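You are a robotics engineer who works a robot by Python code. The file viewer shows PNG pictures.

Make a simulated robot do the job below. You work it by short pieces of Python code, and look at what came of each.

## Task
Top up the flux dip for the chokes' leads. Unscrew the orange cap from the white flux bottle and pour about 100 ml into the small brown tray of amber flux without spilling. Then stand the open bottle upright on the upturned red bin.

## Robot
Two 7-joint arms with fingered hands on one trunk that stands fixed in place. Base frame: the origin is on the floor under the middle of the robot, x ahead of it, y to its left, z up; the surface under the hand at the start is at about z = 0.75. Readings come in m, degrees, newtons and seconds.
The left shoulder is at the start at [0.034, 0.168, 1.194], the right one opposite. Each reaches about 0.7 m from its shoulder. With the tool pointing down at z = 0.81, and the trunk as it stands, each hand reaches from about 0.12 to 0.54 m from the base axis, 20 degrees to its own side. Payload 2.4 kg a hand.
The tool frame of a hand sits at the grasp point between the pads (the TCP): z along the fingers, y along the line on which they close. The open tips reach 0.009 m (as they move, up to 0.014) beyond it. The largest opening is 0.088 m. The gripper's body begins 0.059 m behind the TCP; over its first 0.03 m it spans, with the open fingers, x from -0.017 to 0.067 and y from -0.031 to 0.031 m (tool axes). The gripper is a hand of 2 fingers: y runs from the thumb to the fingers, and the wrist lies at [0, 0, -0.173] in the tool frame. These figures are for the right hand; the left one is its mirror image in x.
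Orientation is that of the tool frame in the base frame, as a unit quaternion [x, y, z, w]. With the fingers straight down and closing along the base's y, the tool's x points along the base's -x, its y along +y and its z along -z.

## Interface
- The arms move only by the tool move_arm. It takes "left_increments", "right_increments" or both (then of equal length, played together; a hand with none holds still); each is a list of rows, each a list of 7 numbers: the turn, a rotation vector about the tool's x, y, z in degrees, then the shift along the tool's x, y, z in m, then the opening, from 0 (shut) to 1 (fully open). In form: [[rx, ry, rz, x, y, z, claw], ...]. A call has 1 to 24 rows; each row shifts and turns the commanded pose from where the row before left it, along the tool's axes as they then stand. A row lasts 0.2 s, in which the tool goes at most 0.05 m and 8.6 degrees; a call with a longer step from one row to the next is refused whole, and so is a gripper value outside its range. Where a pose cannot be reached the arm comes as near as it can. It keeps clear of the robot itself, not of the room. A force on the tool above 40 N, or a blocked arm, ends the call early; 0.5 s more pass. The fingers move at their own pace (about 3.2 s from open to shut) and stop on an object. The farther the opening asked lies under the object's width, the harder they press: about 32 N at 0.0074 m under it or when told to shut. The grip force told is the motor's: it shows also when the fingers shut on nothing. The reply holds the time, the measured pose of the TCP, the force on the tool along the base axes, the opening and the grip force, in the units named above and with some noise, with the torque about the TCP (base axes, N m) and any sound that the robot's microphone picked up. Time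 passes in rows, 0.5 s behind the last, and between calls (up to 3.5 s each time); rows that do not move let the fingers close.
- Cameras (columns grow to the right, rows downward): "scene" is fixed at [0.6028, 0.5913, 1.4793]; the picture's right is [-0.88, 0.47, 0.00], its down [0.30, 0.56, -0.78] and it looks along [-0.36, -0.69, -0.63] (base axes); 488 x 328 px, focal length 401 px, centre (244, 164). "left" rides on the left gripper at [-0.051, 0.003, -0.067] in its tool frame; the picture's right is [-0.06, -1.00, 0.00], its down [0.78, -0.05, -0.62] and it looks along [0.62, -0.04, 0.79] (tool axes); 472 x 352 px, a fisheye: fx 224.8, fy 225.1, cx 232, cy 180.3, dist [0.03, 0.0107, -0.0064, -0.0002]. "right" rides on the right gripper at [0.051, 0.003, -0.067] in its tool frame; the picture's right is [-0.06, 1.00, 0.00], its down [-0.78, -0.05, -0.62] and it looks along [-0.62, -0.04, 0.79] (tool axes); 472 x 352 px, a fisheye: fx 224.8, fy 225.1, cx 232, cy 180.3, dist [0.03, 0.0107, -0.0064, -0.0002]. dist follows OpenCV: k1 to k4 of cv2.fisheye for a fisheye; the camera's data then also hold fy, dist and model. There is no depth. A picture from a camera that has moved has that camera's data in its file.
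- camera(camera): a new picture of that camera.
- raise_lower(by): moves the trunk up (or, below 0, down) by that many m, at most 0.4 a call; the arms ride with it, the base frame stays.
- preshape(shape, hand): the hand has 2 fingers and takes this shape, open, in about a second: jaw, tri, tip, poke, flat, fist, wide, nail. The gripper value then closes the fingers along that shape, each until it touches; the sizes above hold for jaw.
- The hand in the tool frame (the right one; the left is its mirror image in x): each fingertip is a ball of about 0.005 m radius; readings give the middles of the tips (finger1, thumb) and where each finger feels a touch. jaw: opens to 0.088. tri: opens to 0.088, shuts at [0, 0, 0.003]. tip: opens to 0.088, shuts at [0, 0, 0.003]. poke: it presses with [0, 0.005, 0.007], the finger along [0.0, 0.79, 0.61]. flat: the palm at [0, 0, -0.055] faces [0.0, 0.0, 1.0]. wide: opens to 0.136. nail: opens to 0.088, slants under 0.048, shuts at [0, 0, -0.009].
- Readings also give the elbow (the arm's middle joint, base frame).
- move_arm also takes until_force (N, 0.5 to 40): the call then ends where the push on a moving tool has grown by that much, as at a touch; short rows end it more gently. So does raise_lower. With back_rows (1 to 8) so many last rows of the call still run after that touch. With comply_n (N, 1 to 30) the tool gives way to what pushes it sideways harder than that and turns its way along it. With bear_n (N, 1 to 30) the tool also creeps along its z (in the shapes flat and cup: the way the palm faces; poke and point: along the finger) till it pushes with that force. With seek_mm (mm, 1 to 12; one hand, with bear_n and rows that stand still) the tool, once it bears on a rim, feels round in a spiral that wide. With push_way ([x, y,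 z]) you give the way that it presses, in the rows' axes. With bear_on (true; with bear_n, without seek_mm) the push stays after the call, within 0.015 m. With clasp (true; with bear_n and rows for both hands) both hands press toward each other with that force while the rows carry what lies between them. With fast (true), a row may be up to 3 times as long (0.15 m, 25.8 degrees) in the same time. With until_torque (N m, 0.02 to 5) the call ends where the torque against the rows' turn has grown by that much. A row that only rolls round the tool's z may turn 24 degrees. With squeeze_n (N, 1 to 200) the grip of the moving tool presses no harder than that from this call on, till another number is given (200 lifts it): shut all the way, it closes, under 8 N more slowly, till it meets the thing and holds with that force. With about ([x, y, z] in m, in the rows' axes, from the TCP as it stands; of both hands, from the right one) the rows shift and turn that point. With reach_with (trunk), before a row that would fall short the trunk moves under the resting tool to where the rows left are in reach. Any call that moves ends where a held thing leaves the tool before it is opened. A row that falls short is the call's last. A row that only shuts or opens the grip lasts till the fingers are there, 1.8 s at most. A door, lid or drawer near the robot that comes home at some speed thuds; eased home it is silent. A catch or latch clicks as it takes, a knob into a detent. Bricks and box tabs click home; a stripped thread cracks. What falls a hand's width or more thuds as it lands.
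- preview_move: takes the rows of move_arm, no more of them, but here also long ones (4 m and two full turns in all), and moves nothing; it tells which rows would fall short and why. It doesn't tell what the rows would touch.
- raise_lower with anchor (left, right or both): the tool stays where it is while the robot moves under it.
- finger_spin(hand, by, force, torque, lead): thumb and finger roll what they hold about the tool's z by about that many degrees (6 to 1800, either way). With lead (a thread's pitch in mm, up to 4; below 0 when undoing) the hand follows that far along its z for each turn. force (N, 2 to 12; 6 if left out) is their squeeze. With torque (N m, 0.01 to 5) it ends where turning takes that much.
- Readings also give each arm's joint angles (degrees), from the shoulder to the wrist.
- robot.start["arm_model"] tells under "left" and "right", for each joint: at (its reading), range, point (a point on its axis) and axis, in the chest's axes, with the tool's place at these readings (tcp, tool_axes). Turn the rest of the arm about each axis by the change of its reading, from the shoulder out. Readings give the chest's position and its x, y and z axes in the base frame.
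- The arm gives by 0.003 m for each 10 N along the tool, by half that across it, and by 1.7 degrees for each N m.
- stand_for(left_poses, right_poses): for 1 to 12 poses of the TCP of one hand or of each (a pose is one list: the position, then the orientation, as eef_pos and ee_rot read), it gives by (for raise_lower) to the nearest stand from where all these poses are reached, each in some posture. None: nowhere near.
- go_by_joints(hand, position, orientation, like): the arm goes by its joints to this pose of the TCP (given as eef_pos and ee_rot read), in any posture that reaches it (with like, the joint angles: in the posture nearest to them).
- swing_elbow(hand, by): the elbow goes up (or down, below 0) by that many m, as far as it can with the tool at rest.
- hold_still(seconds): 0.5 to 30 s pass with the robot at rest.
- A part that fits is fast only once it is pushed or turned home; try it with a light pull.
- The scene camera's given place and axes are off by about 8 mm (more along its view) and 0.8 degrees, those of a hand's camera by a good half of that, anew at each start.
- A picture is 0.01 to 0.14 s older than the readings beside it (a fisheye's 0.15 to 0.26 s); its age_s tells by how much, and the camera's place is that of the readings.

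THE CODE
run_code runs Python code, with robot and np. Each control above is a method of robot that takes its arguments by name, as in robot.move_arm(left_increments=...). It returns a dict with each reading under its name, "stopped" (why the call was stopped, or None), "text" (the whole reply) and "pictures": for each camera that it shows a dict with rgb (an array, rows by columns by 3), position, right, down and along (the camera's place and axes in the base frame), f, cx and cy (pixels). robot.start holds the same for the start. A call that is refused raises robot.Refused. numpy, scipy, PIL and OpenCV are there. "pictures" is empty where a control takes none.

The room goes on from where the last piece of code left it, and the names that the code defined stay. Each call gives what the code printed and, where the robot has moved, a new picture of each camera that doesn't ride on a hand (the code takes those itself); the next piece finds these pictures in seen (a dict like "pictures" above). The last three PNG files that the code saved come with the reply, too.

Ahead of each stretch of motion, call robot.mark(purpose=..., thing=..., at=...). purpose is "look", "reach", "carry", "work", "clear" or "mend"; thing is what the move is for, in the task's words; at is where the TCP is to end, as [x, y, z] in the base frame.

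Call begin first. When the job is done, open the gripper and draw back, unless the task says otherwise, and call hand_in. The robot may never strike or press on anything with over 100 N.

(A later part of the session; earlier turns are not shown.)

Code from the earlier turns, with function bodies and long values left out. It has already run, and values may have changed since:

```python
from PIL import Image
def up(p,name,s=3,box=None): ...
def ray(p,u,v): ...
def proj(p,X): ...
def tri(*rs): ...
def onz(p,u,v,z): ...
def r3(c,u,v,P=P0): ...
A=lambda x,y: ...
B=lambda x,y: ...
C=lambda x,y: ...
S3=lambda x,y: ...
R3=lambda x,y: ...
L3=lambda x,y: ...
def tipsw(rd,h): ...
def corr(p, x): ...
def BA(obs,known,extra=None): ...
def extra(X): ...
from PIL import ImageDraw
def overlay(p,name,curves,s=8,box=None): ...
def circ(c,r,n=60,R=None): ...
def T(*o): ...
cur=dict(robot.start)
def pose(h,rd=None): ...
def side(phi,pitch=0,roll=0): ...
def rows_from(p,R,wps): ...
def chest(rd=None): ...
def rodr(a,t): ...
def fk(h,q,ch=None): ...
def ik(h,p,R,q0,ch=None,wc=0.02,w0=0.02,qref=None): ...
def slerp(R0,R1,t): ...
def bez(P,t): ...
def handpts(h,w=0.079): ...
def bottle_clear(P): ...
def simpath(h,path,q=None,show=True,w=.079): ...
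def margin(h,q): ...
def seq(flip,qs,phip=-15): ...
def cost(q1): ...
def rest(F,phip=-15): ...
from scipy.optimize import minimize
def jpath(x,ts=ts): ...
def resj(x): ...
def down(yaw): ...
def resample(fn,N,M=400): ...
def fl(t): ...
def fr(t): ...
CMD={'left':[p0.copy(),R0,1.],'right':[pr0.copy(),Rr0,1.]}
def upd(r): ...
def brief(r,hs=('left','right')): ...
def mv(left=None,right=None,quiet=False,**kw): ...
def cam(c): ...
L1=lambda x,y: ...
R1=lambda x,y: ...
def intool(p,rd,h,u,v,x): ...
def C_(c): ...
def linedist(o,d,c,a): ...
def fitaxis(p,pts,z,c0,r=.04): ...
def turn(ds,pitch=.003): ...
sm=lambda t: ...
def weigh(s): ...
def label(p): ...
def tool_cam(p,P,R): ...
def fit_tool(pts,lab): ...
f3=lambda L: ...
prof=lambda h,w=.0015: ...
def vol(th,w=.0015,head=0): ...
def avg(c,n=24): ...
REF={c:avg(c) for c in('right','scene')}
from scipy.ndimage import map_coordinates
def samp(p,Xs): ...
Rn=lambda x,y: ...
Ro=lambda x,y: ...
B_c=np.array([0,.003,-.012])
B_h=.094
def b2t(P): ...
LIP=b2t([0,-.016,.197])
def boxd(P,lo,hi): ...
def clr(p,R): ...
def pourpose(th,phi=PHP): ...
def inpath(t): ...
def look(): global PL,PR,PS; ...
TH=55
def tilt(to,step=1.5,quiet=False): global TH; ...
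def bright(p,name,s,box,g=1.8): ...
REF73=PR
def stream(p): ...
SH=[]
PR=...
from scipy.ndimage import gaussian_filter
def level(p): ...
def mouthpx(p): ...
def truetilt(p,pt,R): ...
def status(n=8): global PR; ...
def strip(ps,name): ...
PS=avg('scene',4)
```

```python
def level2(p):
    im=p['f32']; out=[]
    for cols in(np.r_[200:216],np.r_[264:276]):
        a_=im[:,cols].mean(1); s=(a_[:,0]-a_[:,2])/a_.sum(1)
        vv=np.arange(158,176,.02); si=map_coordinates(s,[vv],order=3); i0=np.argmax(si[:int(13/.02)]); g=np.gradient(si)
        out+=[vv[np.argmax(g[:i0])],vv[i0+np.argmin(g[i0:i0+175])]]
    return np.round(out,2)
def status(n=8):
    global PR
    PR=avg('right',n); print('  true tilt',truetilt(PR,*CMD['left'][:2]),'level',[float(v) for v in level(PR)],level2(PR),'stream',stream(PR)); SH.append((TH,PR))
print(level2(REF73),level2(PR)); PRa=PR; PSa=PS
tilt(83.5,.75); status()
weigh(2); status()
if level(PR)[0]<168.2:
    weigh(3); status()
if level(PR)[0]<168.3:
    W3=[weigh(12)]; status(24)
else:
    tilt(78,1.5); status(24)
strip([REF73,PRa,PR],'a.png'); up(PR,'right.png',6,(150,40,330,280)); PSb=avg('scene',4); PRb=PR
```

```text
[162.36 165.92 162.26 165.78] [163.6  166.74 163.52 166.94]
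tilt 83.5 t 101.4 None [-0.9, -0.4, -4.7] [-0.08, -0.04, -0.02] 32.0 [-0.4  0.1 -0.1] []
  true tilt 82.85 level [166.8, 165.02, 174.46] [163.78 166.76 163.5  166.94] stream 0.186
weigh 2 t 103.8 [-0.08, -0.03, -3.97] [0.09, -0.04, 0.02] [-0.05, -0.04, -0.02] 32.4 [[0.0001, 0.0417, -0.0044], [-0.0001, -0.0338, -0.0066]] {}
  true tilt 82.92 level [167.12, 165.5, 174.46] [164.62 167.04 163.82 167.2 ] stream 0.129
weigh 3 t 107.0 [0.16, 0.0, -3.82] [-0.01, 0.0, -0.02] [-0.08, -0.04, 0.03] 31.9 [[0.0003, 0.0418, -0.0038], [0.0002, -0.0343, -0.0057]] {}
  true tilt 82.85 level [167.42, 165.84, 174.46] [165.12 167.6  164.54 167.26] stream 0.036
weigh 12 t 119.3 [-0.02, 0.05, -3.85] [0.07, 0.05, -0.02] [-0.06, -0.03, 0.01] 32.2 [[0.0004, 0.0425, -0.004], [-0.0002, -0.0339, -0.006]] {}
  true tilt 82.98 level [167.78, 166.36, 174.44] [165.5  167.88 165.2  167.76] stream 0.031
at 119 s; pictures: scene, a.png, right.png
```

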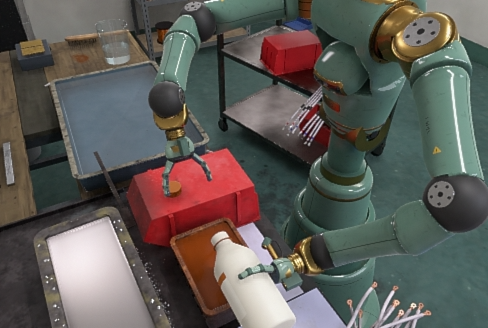

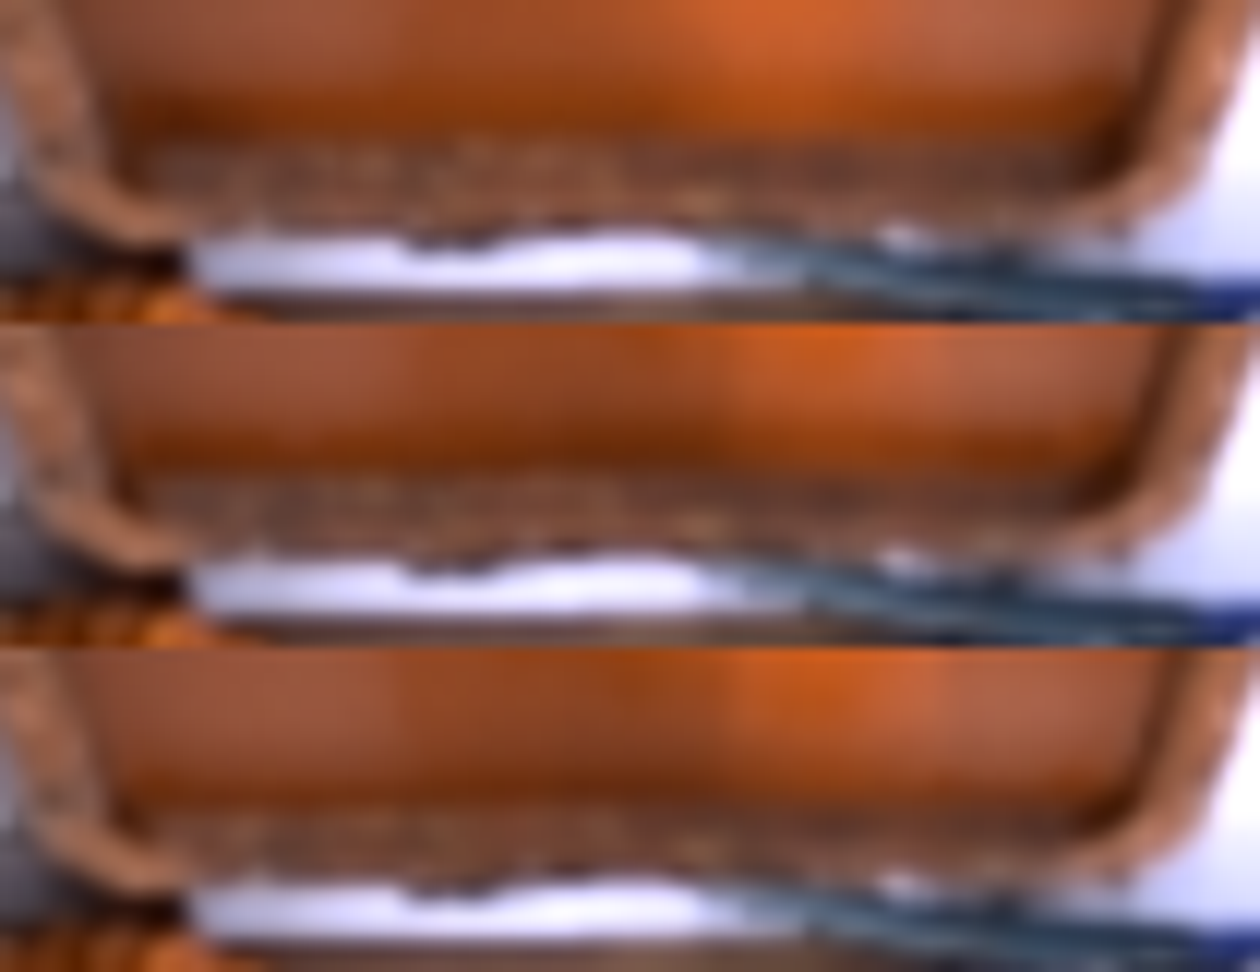

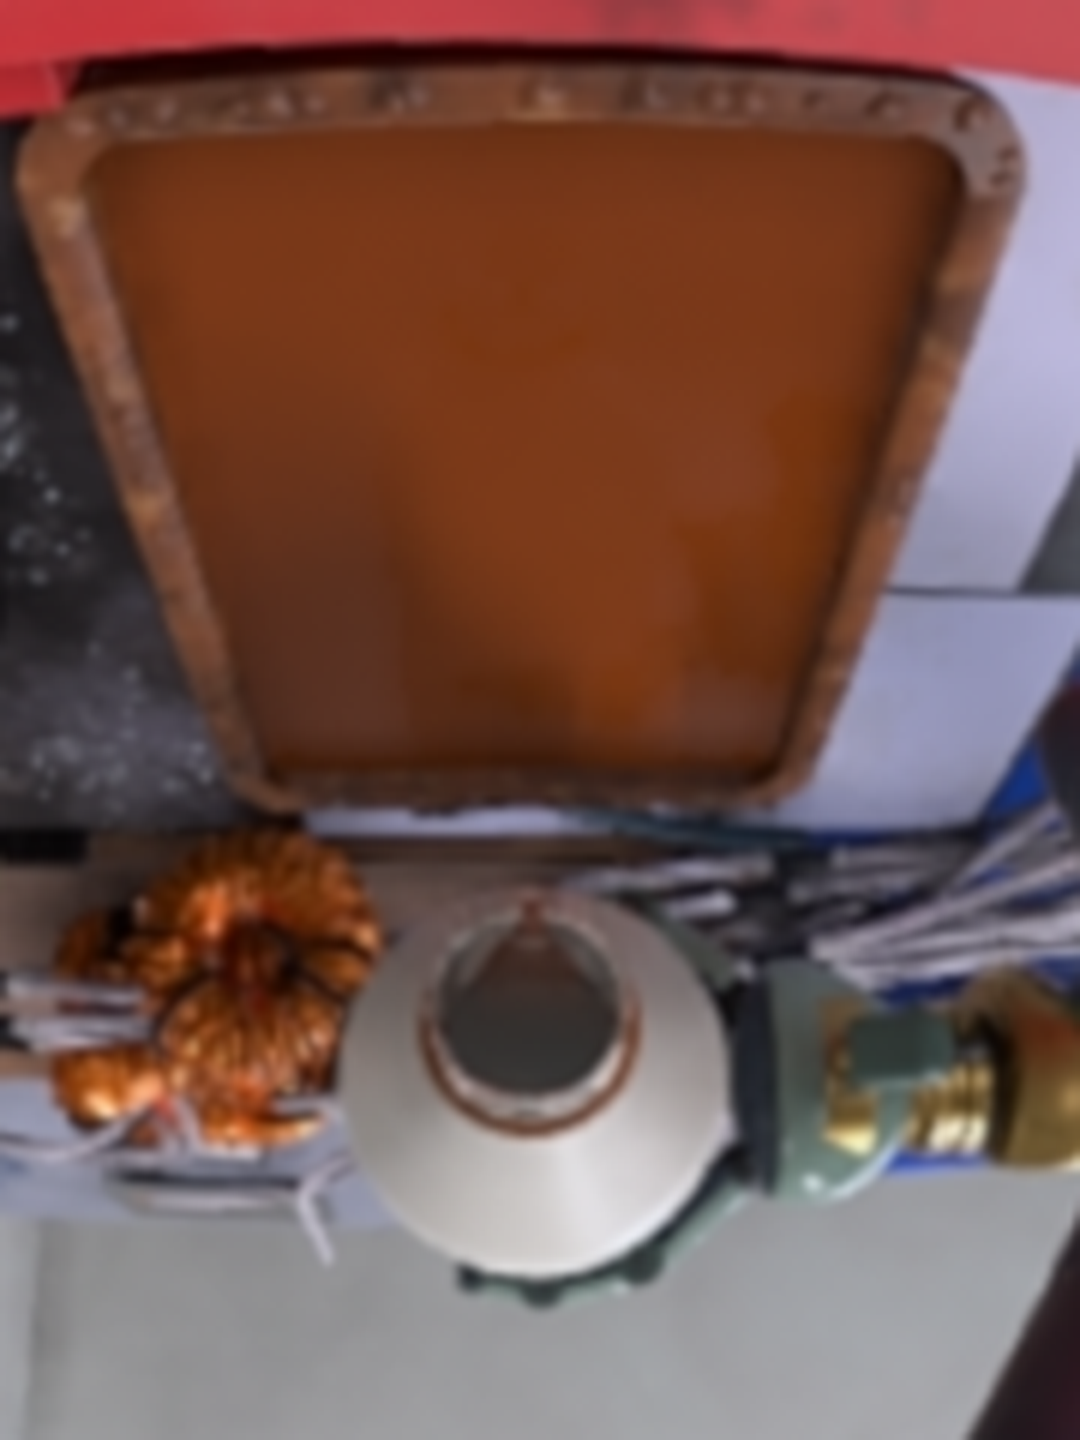

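```python
W3.append(weigh(20)); status(32); PRb=PR; PSb=avg('scene',6)
def wallprof(p,y=.056,xs=np.linspace(.385,.48,60),zs=np.arange(.795,.826,.0002)):
    P=np.array([[x,y,z] for z in zs for x in xs]); c=samp(p,P).reshape(len(zs),len(xs),3).mean(1); return zs,c
import matplotlib; 
```

```text
weigh 20 t 139.3 [0.04, 0.0, -3.71] [-0.04, 0.06, 0.07] [-0.07, -0.04, 0.03] 31.7 [[0.0005, 0.0426, -0.0036], [0.0005, -0.0342, -0.0052]] {}
  true tilt 82.97 level [167.74, 166.22, 174.44] [165.44 167.86 164.9  167.62] stream 0.028
Traceback (most recent call last):
  File "code40", line 5, in <module>
    import matplotlib;
    ^^^^^^^^^^^^^^^^^
ModuleNotFoundError: No module named 'matplotlib'
at 139 s; pictures: scene
```

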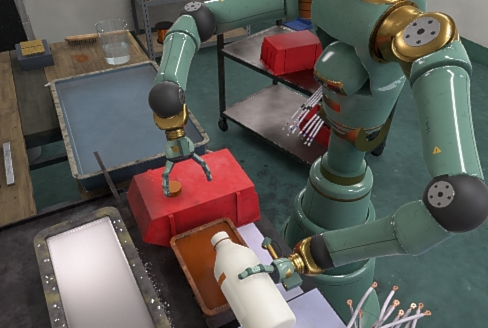

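```python
def plot(cs,name,W=1200,H=600):
    im=Image.new('RGB',(W,H),'white'); d=ImageDraw.Draw(im); lo=min(c[1].min() for c in cs); hi=max(c[1].max() for c in cs); x0,x1=cs[0][0][[0,-1]]
    for z in np.arange(np.ceil(x0*1000),x1*1000): u=(z/1000-x0)/(x1-x0)*W; d.line([u,0,u,H],fill='lightgray'); d.text((u+2,2),str(int(z)),fill='black')
    for (x,y),col in zip(cs,['black','blue','green','red','magenta']): d.line(list(zip((x-x0)/(x1-x0)*W,H-10-(y-lo)/(hi-lo)*(H-30))),fill=col,width=2)
    im.save(name)
sat=lambda c:(c[:,0]-c[:,2])/c.sum(1)
cs=[wallprof(p) for p in(REF['scene'],PSa,PSb)]
plot([(z,sat(c)) for z,c in cs],'a.png'); plot([(z,c[:,0]) for z,c in cs],'b.png')
def fixp(p): q=dict(REF['right']); q['f32']=p['f32']; return q
cs=[wallprof(fixp(p),.239,np.r_[np.linspace(.378,.395,20),np.linspace(.46,.48,20)]) for p in(REF73,PRa,PRb)]
plot([(z,sat(c)) for z,c in cs],'c.png')
```

```text
at 139 s; pictures: a.png, b.png, c.png
```

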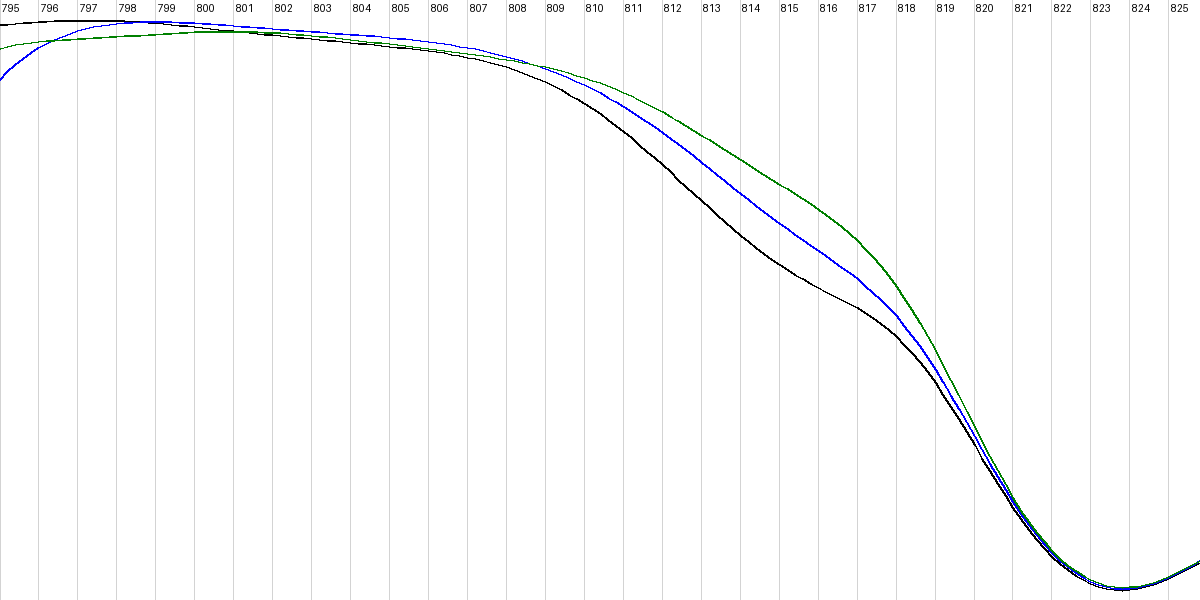

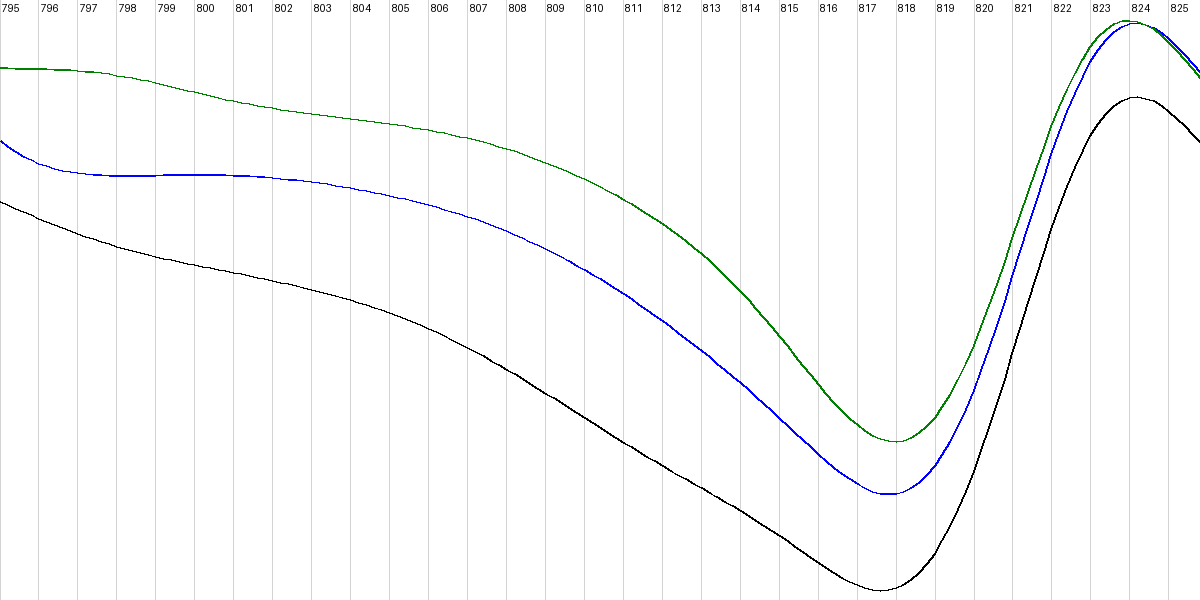

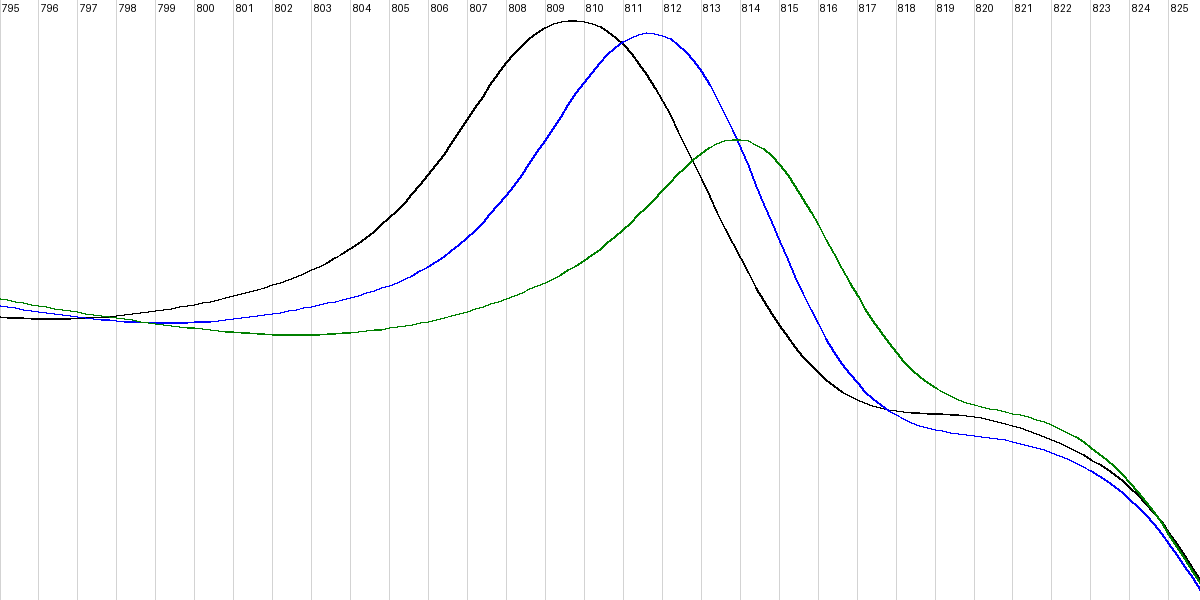

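```python
tilt(85.4,.7); status()
over=False
for s_ in (2,3,4):
    weigh(s_); status()
    if truetilt(PR,*CMD['left'][:2])>86.0 or level(PR)[1]>168.6: over=True; break
if over:
    tilt(76,1.5)
status(32); PRc=PR; PSc=avg('scene',6)
strip([REF73,PRa,PRb,PRc],'a.png'); up(PR,'right.png',6,(150,40,330,280))
cs=[wallprof(fixp(p),.239,np.r_[np.linspace(.378,.395,20),np.linspace(.46,.48,20)]) for p in(REF73,PRa,PRb,PRc)]
plot([(z,sat(c)) for z,c in cs],'c.png')
```

```text
tilt 85.4 t 140.1 None [0.1, 0.4, -3.7] [-0.09, -0.03, 0.01] 31.6 [-0.2  0.2 -0.1] []
  true tilt 84.32 level [167.8, 166.36, 174.46] [165.52 167.9  164.94 167.66] stream 0.198
weigh 2 t 142.5 [0.12, -0.19, -3.69] [-0.13, 0.08, -0.11] [-0.08, -0.03, -0.03] 32.4 [[0.0001, 0.042, -0.0046], [0.0002, -0.0338, -0.0053]] {}
  true tilt 84.35 level [168.5, 166.88, 174.46] [165.9  168.48 165.4  169.68] stream 0.171
weigh 3 t 145.8 [0.01, -0.15, -3.56] [-0.09, 0.0, 0.0] [-0.06, -0.04, -0.01] 32.3 [[-0.0003, 0.042, -0.0038], [0.0003, -0.0332, -0.0062]] {}
  true tilt 84.32 level [169.3, 167.04, 174.44] [165.9  168.78 166.   170.36] stream 0.069
weigh 4 t 150.1 [-0.05, 0.09, -3.44] [0.04, -0.01, -0.04] [-0.06, -0.05, 0.02] 32.3 [[0.0004, 0.0419, -0.0041], [-0.0003, -0.0338, -0.0061]] {}
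  true tilt 84.4 level [169.62, 167.28, 174.44] [165.36 168.96 166.04 170.68] stream 0.03
  true tilt 84.37 level [169.64, 167.28, 174.44] [164.78 168.92 168.3  170.6 ] stream 0.033
at 152 s; pictures: scene, a.png, right.png, c.png
```

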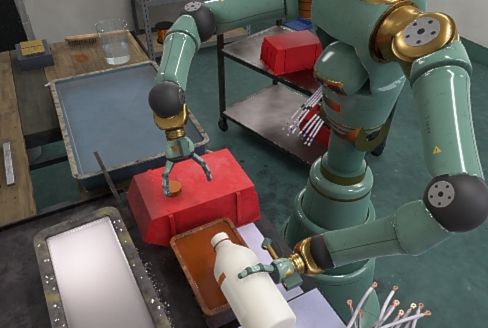

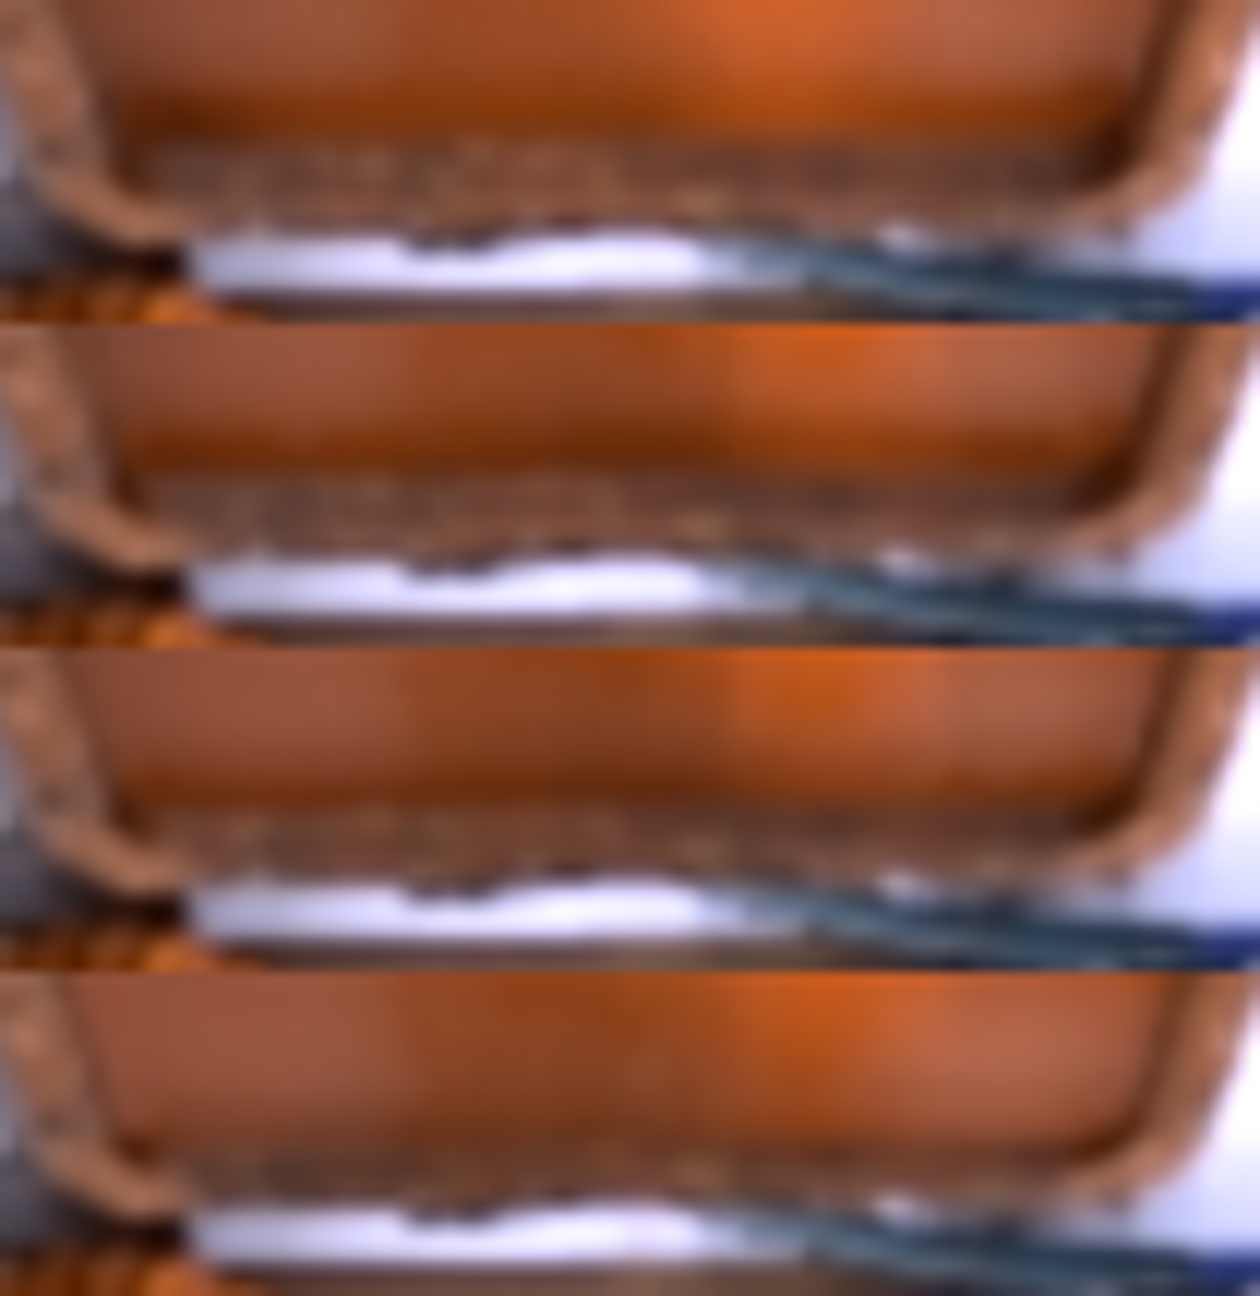

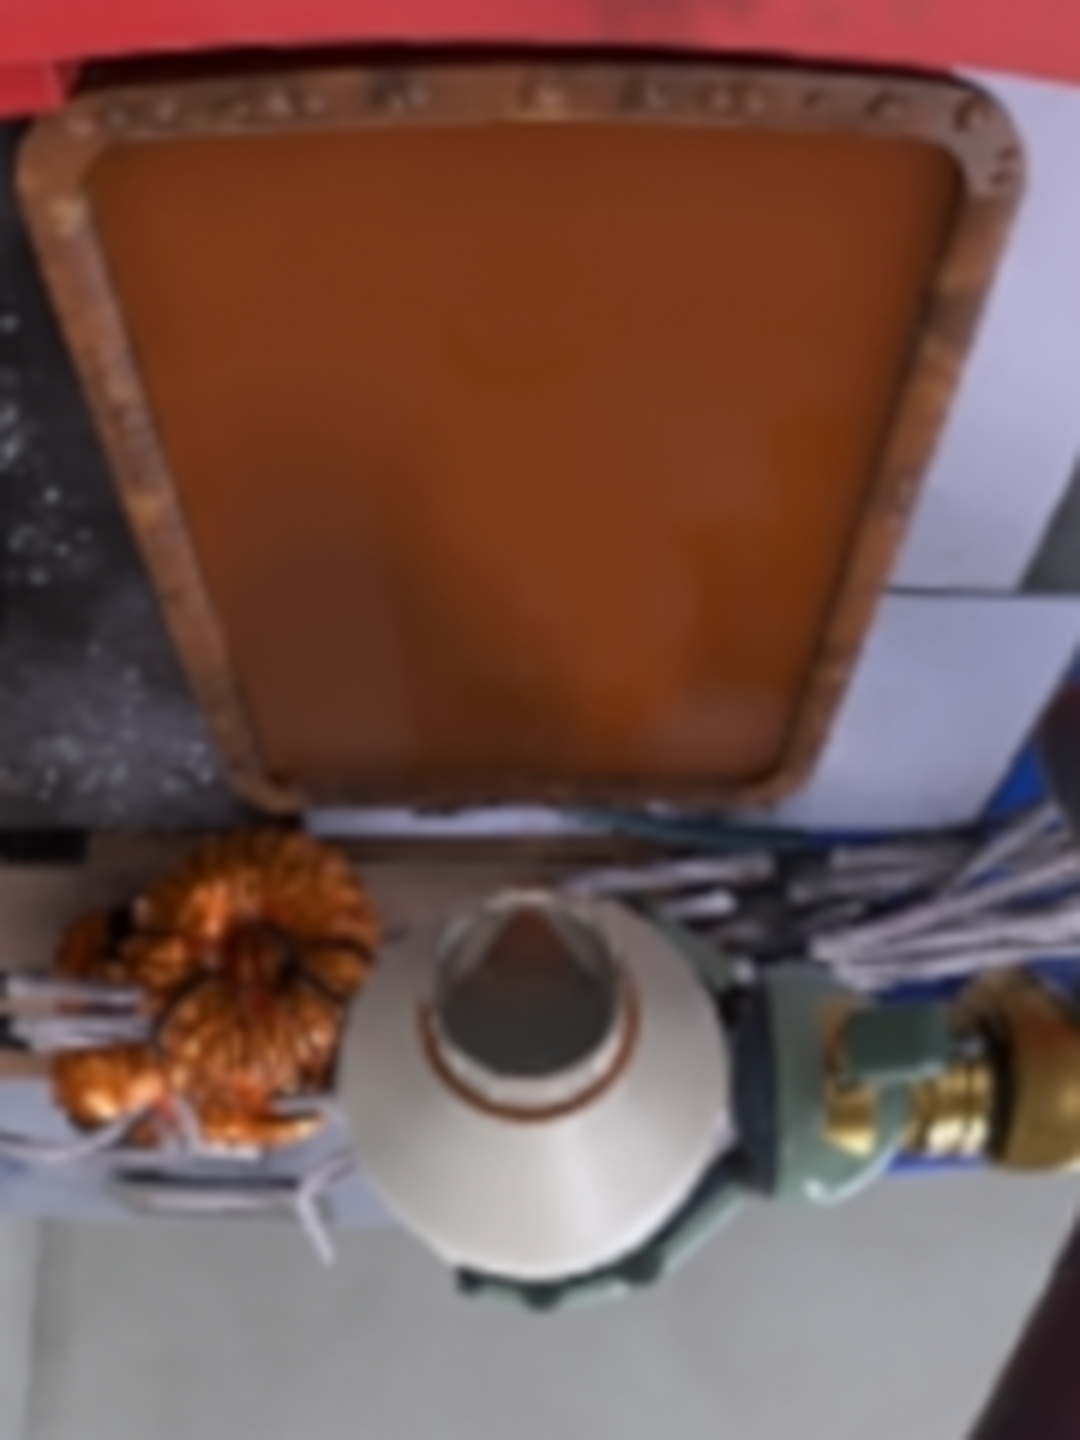

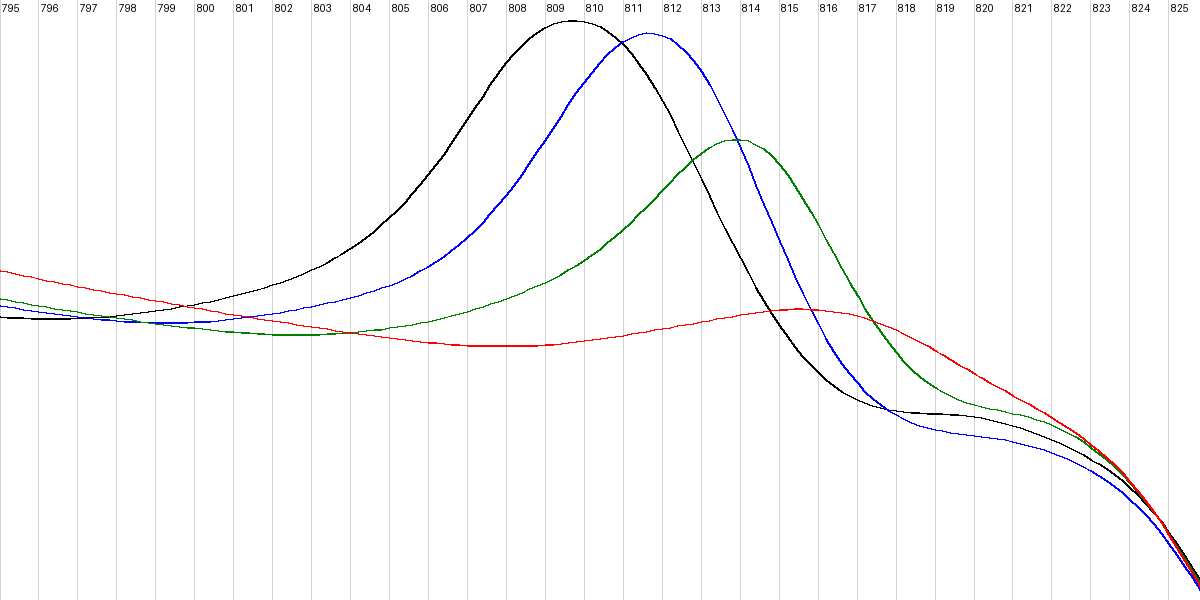

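```python
W4=[weigh(20)]; status(32); PRc=PR; PSc=avg('scene',8)
cs=[wallprof(p) for p in(REF['scene'],PSa,PSb,PSc)]
plot([(z,sat(c)) for z,c in cs],'a.png')
def ratio(p):
    f=p['f32']; return gaussian_filter(f[...,2]/f[...,0].clip(1),.5)
Image.fromarray(np.hstack([np.clip((ratio(p)[225:285,185:225]-.1)/.2*255,0,255).astype(np.uint8) for p in(REF['scene'],PSa,PSb,PSc)])).resize((160*10,600),Image.BICUBIC).save('b.png')
Image.fromarray(np.hstack([np.clip((ratio(p)[55:175,160:315]-.1)/.35*255,0,255).astype(np.uint8) for p in(REF['right'],PRa,PRc)])).resize((465*4,480),Image.BICUBIC).save('c.png')
```

```text
weigh 20 t 175.3 [-0.01, 0.0, -3.3] [-0.03, 0.04, 0.0] [-0.06, -0.06, 0.0] 31.7 [[0.0004, 0.0423, -0.004], [-0.0004, -0.0341, -0.0057]] {}
Traceback (most recent call last):
  File "code43", line 2, in <module>
    W4=[weigh(20)]; status(32); PRc=PR; PSc=avg('scene',8)
                    ~~~~~~^^^^
  File "code39", line 11, in status
    PR=avg('right',n); print('  true tilt',truetilt(PR,*CMD['left'][:2]),'level',[float(v) for v in level(PR)],level2(PR),'stream',stream(PR)); SH.append((TH,PR))
                                                                                                               ~~~~~~^^^^
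  File "code39", line 7, in level2
    out+=[vv[np.argmax(g[:i0])],vv[i0+np.argmin(g[i0:i0+175])]]
             ~~~~~~~~~^^^^^^^^
ValueError: attempt to get argmax of an empty sequence
at 175 s; pictures: scene
```

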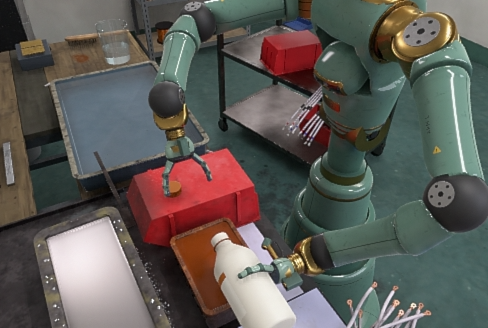

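```python
PRc=avg('right',24); PSc=avg('scene',8)
cs=[wallprof(p) for p in(REF['scene'],PSa,PSb,PSc)]
plot([(z,sat(c)) for z,c in cs],'a.png')
def ratio(p):
    f=p['f32']; return gaussian_filter(f[...,2]/f[...,0].clip(1),.5)
Image.fromarray(np.hstack([np.clip((ratio(p)[225:285,185:225]-.1)/.2*255,0,255).astype(np.uint8) for p in(REF['scene'],PSa,PSb,PSc)])).resize((160*10,600),Image.BICUBIC).save('b.png')
up(PRc,'c.png')
hp=lambda p:ratio(p)-gaussian_filter(ratio(p).clip(0,.3),3)
r0=hp(REF['scene']); vv,uu=np.mgrid[250:275,198:211]
for p in(PSa,PSb,PSc):
    r1=hp(p); best=[]
    for dz in np.arange(0,.008,.0001):
        # mirror image of the (fixed) right arm moves by 2 dz
        Xm=onz(p,205,260,.813-.17); d=np.diff(proj(p,[Xm,Xm+[0,0,2*dz]]),axis=0)[0]
        best.append((np.corrcoef(r0[vv,uu].ravel(),map_coordinates(r1,[vv+d[1],uu+d[0]],order=3).ravel())[0,1],dz))
    print(max(best))
# way to the bin
PHB=-48; spot=np.array([.365,-.052])
Rp=side(PHB); endp=np.r_[spot,.861+B_h]-Rp.apply(B_c)
a=pourpose(60)[0]
def outpath(t):
    s=sm(t); u=min(1,s/.55)
    return bez([a,a+[0,-.005,.06],[.42,.20,1.0],[endp[0],endp[1]+.02,1.0],endp+[0,0,.014]],s),side(PHB*sm(s),0,60*(1-u)**1.6),.3
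OUT=[outpath(t) for t in np.linspace(0,1,25)[1:]]
ra,Rra=CMD['right'][0].copy(),CMD['right'][1]; rend=np.array([.36,-.25,1.08])
ROUT=[(bez([ra,ra+[0,-.12,.08],rend],sm(t)),slerp(Rra,down(60),sm(t)),1.) for t in np.linspace(0,1,15)[1:]]
BACK=[pourpose(85.4-25.4*sm(t)) for t in np.linspace(0,1,15)[1:]]
for p,R,_ in OUT: print(p,round(np.degrees(np.arccos(min(1,R.apply([-1,0,0])[2])))),'lip',p+R.apply(LIP),clr(p,R))
rows=np.array(rows_from(*BACK[-1][:2],OUT)); print(np.linalg.norm(rows[:,:3],axis=1).max(),np.linalg.norm(rows[:,3:6],axis=1).max())
Lw=BACK[1::3]+OUT[1::2]+[(endp,Rp,.3),(endp-Rp.apply([0,0,.09]),Rp,1)]; Rw=ROUT[1::3]+[ROUT[-1]]*14
print(robot.preview_move(left_increments=rows_from(*CMD['left'][:2],Lw),right_increments=rows_from(ra,Rra,Rw))['text'])
```

```text
(np.float64(0.9259942864427035), np.float64(0.0005))
(np.float64(0.879361578334667), np.float64(0.0017000000000000001))
(np.float64(0.8564198225355245), np.float64(0.0051))
[0.44  0.256 0.898] 59 lip [0.428 0.161 0.94 ] {'tray': 21, 'bin': 149, 'choke': 30, 'leads': 35, 'leads2': 39, 'low': 46, 'rh': 121}
[0.44  0.255 0.901] 57 lip [0.428 0.162 0.947] {'tray': 25, 'bin': 155, 'choke': 32, 'leads': 37, 'leads2': 40, 'low': 50, 'rh': 123}
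[0.44  0.254 0.907] 53 lip [0.427 0.165 0.959] {'tray': 32, 'bin': 161, 'choke': 34, 'leads': 41, 'leads2': 41, 'low': 57, 'rh': 128}
[0.439 0.252 0.914] 48 lip [0.426 0.168 0.974] {'tray': 32, 'bin': 166, 'choke': 39, 'leads': 45, 'leads2': 44, 'low': 66, 'rh': 134}
[0.438 0.249 0.922] 42 lip [0.424 0.171 0.991] {'tray': 29, 'bin': 170, 'choke': 46, 'leads': 51, 'leads2': 49, 'low': 76, 'rh': 141}
[0.437 0.244 0.931] 35 lip [0.421 0.175 1.008] {'tray': 21, 'bin': 166, 'choke': 55, 'leads': 58, 'leads2': 59, 'low': 81, 'rh': 146}
[0.435 0.236 0.941] 28 lip [0.417 0.177 1.025] {'tray': 20, 'bin': 161, 'choke': 69, 'leads': 68, 'leads2': 73, 'low': 85, 'rh': 141}
[0.432 0.224 0.951] 22 lip [0.413 0.177 1.042] {'tray': 28, 'bin': 155, 'choke': 87, 'leads': 83, 'leads2': 91, 'low': 93, 'rh': 129}
[0.428 0.209 0.96 ] 15 lip [0.408 0.173 1.056] {'tray': 37, 'bin': 144, 'choke': 110, 'leads': 104, 'leads2': 114, 'low': 104, 'rh': 115}
[0.423 0.189 0.968] 10 lip [0.403 0.164 1.067] {'tray': 47, 'bin': 134, 'choke': 136, 'leads': 130, 'leads2': 140, 'low': 118, 'rh': 97}
[0.417 0.166 0.975] 5 lip [0.399 0.15  1.077] {'tray': 56, 'bin': 110, 'choke': 165, 'leads': 140, 'leads2': 160, 'low': 136, 'rh': 75}
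[0.411 0.139 0.981] 1 lip [0.394 0.13  1.083] {'tray': 63, 'bin': 83, 'choke': 197, 'leads': 152, 'leads2': 180, 'low': 142, 'rh': 53}
[0.404 0.11  0.985] 0 lip [0.388 0.104 1.088] {'tray': 68, 'bin': 58, 'choke': 228, 'leads': 166, 'leads2': 195, 'low': 151, 'rh': 31}
[0.398 0.079 0.987] 0 lip [0.381 0.075 1.09 ] {'tray': 70, 'bin': 37, 'choke': 257, 'leads': 181, 'leads2': 211, 'low': 161, 'rh': 7}
[0.391 0.049 0.988] 0 lip [0.374 0.046 1.091] {'tray': 71, 'bin': 32, 'choke': 276, 'leads': 198, 'leads2': 225, 'low': 172, 'rh': 2}
[0.386 0.021 0.988] 0 lip [0.368 0.019 1.091] {'tray': 71, 'bin': 32, 'choke': 292, 'leads': 214, 'leads2': 240, 'low': 184, 'rh': 1}
[ 0.381 -0.003  0.986] 0 lip [ 0.363 -0.005  1.089] {'tray': 69, 'bin': 30, 'choke': 304, 'leads': 229, 'leads2': 255, 'low': 195, 'rh': 3}
[ 0.377 -0.024  0.984] 0 lip [ 0.359 -0.025  1.087] {'tray': 70, 'bin': 28, 'choke': 313, 'leads': 242, 'leads2': 267, 'low': 205, 'rh': 2}
[ 0.374 -0.039  0.981] 0 lip [ 0.356 -0.04   1.084] {'tray': 74, 'bin': 25, 'choke': 320, 'leads': 252, 'leads2': 277, 'low': 212, 'rh': 3}
[ 0.372 -0.05   0.977] 0 lip [ 0.355 -0.05   1.08 ] {'tray': 77, 'bin': 21, 'choke': 325, 'leads': 259, 'leads2': 284, 'low': 218, 'rh': 6}
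[ 0.371 -0.057  0.974] 0 lip [ 0.354 -0.057  1.077] {'tray': 79, 'bin': 18, 'choke': 329, 'leads': 263, 'leads2': 288, 'low': 221, 'rh': 7}
[ 0.371 -0.061  0.971] 0 lip [ 0.353 -0.061  1.074] {'tray': 80, 'bin': 15, 'choke': 331, 'leads': 265, 'leads2': 291, 'low': 222, 'rh': 10}
[ 0.371 -0.062  0.97 ] 0 lip [ 0.353 -0.062  1.073] {'tray': 80, 'bin': 14, 'choke': 331, 'leads': 266, 'leads2': 292, 'low': 222, 'rh': 10}
[ 0.371 -0.063  0.969] 0 lip [ 0.353 -0.063  1.072] {'tray': 80, 'bin': 13, 'choke': 332, 'leads': 266, 'leads2': 292, 'low': 222, 'rh': 10}
7.277319470161322 0.031213834205281905
every row is in reach
left fingertips at the last pose, as now bent (base frame): [[0.343, 0.032, 0.955], [0.285, -0.02, 0.955]]
right fingertips at the last pose, as now bent (base frame): [[0.32, -0.228, 1.076], [0.399, -0.274, 1.077]]
at 175 s; pictures: scene, a.png, b.png, c.png
```

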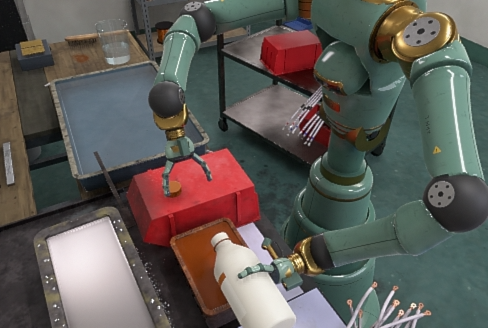

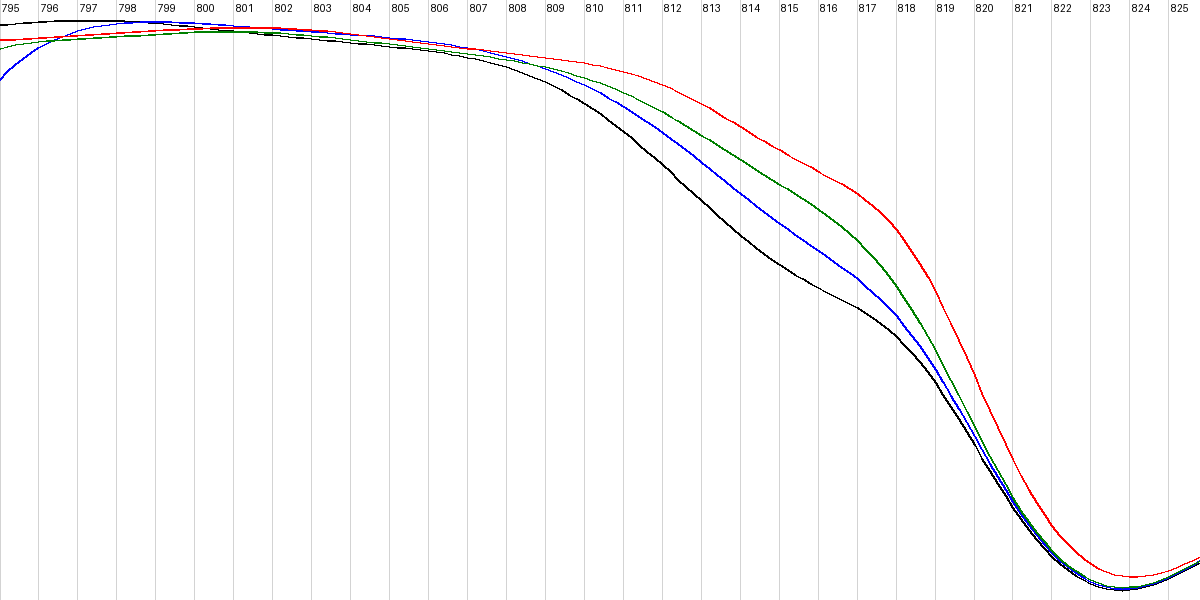

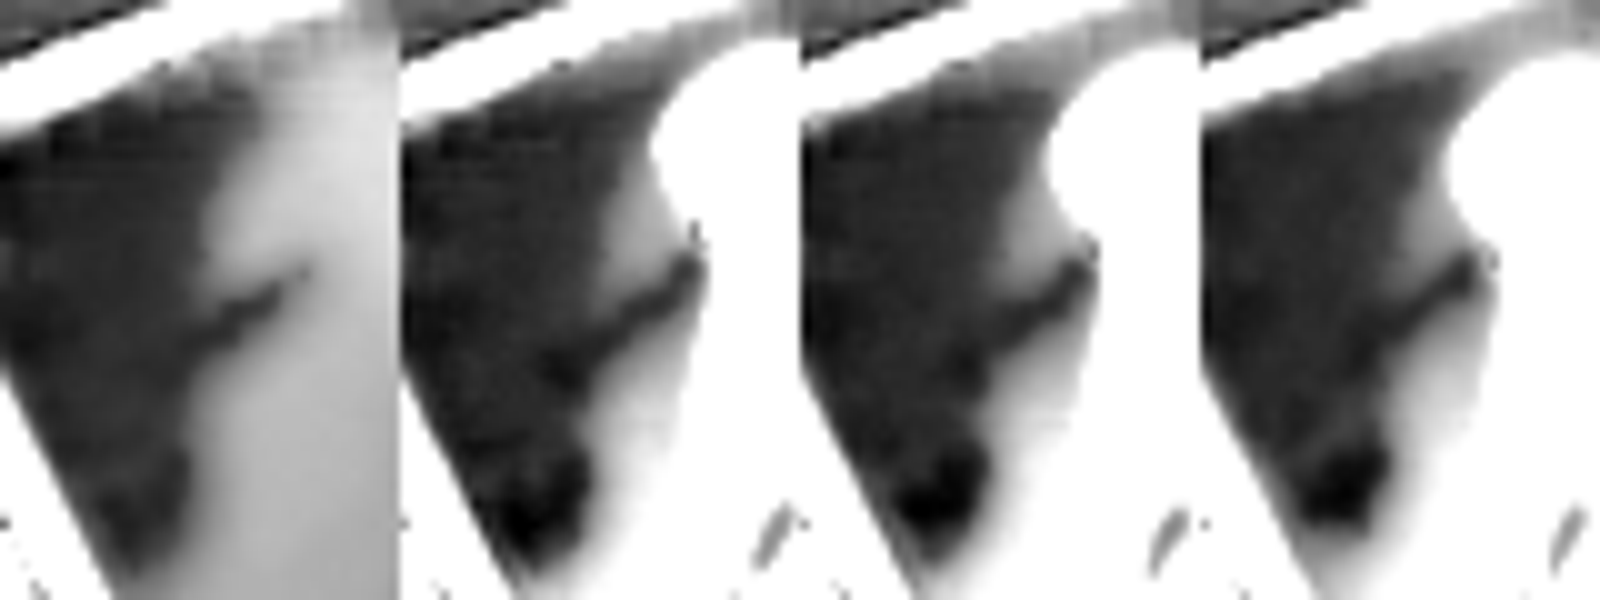

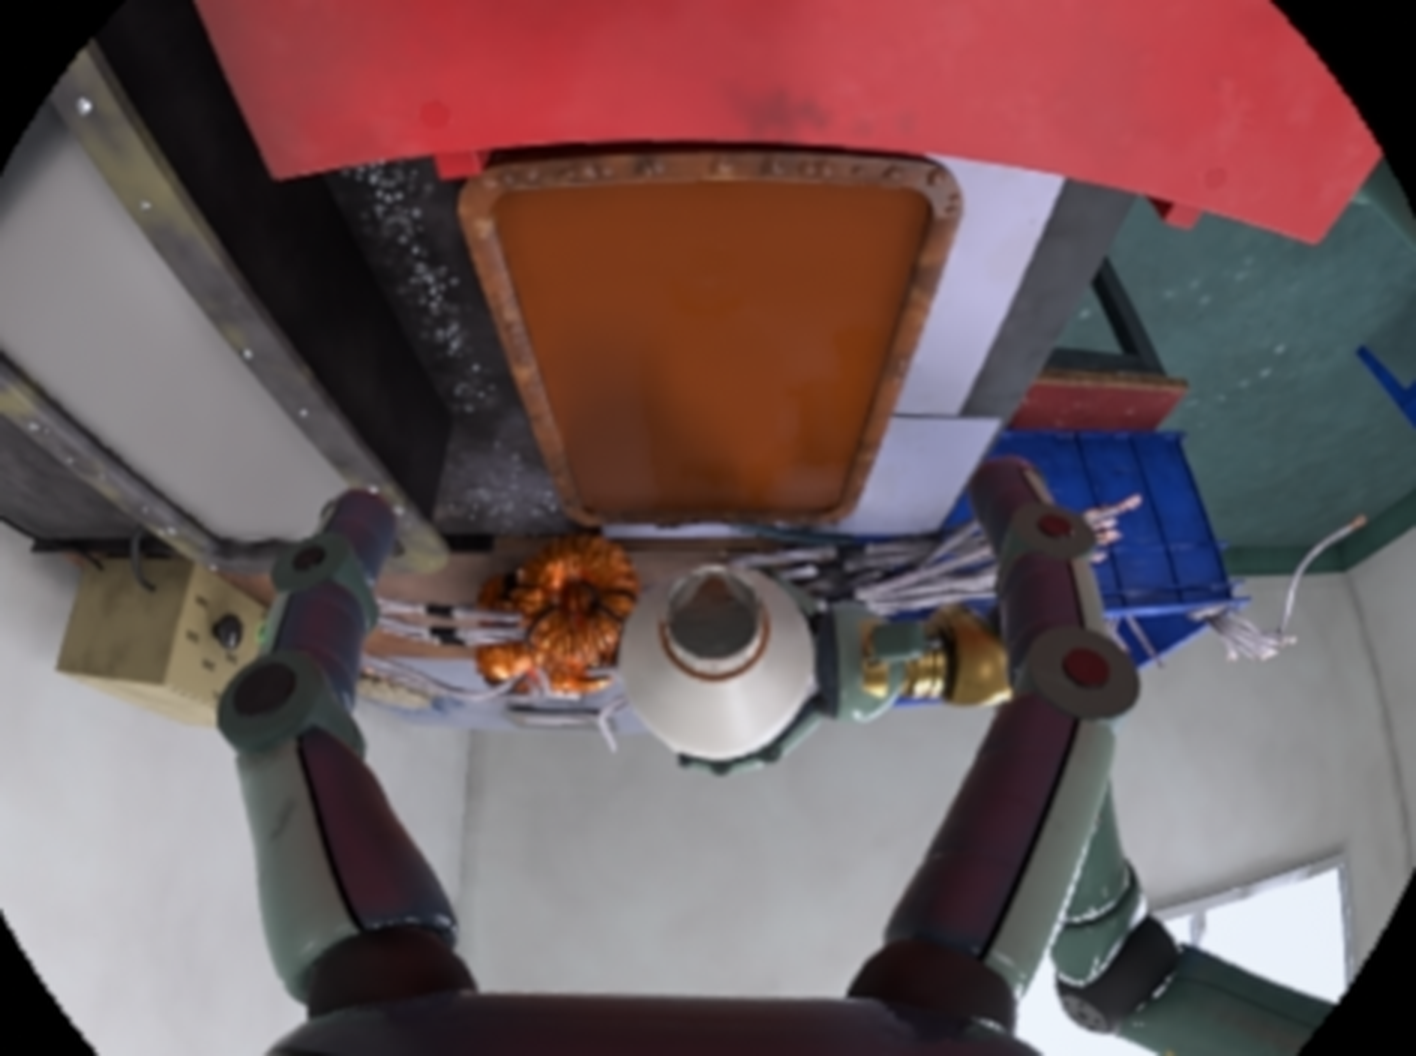

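```python
def outpath(t):
    s=sm(t); u=min(1,s/.55)
    return bez([a,a+[0,-.005,.06],[.42,.20,1.003],[endp[0],endp[1]+.02,1.003],endp+[0,0,.016]],s),side(PHB*sm(s),0,60*(1-u)**1.6),.3
OUT=[outpath(t) for t in np.linspace(0,1,25)[1:]]
robot.mark(purpose='carry',thing='open flux bottle to the upturned red bin',at=endp.tolist())
r=mv(BACK,ROUT)
if not r['stopped'] and np.linalg.norm(pose('right')[0]-rend)<.01 and cur['left_grasp_force']>20:
    r=mv(OUT)
PR=avg('right',8); PS=C_('scene'); PL=C_('left'); p,R=pose('left')
cv=[R.apply(b2t(circ([0,0,h],r_,40)))+p for h,r_ in((.197,.017),(.133,.04),(.003,.04))]
overlay(PR,'right.png',cv,3); overlay(PS,'scene.png',cv,6,(120,70,320,260)); up(PL,'left.png')
```

```text
t 179.3 stopped None {}
  left [0.4396, 0.2561, 0.8955] err mm [-0.4  0.4 -1.3] deg [-0.1  0.3 -0.2] F [-0.6, -0.5, -3.6] T [-0.06, -0.04, -0.01] w 0.0643 31.7 q [53.9, 58.6, -107.5, 97.4, 119.6, 67.3, -10.5]
  right [0.3598, -0.2509, 1.0797] err mm [-0.2 -0.9 -0.3] deg [0.1 0.1 0. ] F [-0.3, -0.2, -0.3] T [0.0, -0.02, 0.01] w 0.0882 0.1 q [109.7, 67.0, -97.3, 111.6, 98.9, -94.9, -105.5]
t 185.0 stopped None {}
  left [0.3724, -0.0631, 0.9717] err mm [ 1.6 -0.2  0.7] deg [-0.3  0.1  0.1] F [0.5, -0.5, -3.1] T [-0.02, 0.01, 0.0] w 0.0643 31.5 q [58.8, 35.1, -103.3, 114.6, 121.7, 43.4, 23.4]
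  right [0.3602, -0.2513, 1.0798] err mm [ 0.2 -1.3 -0.2] deg [0.1 0.1 0. ] F [-0.6, 0.2, 1.1] T [-0.01, -0.01, 0.02] w 0.0882 0.2 q [109.6, 66.9, -97.3, 111.6, 98.9, -94.9, -105.4]
at 185 s; pictures: scene, right.png, scene.png, left.png
```

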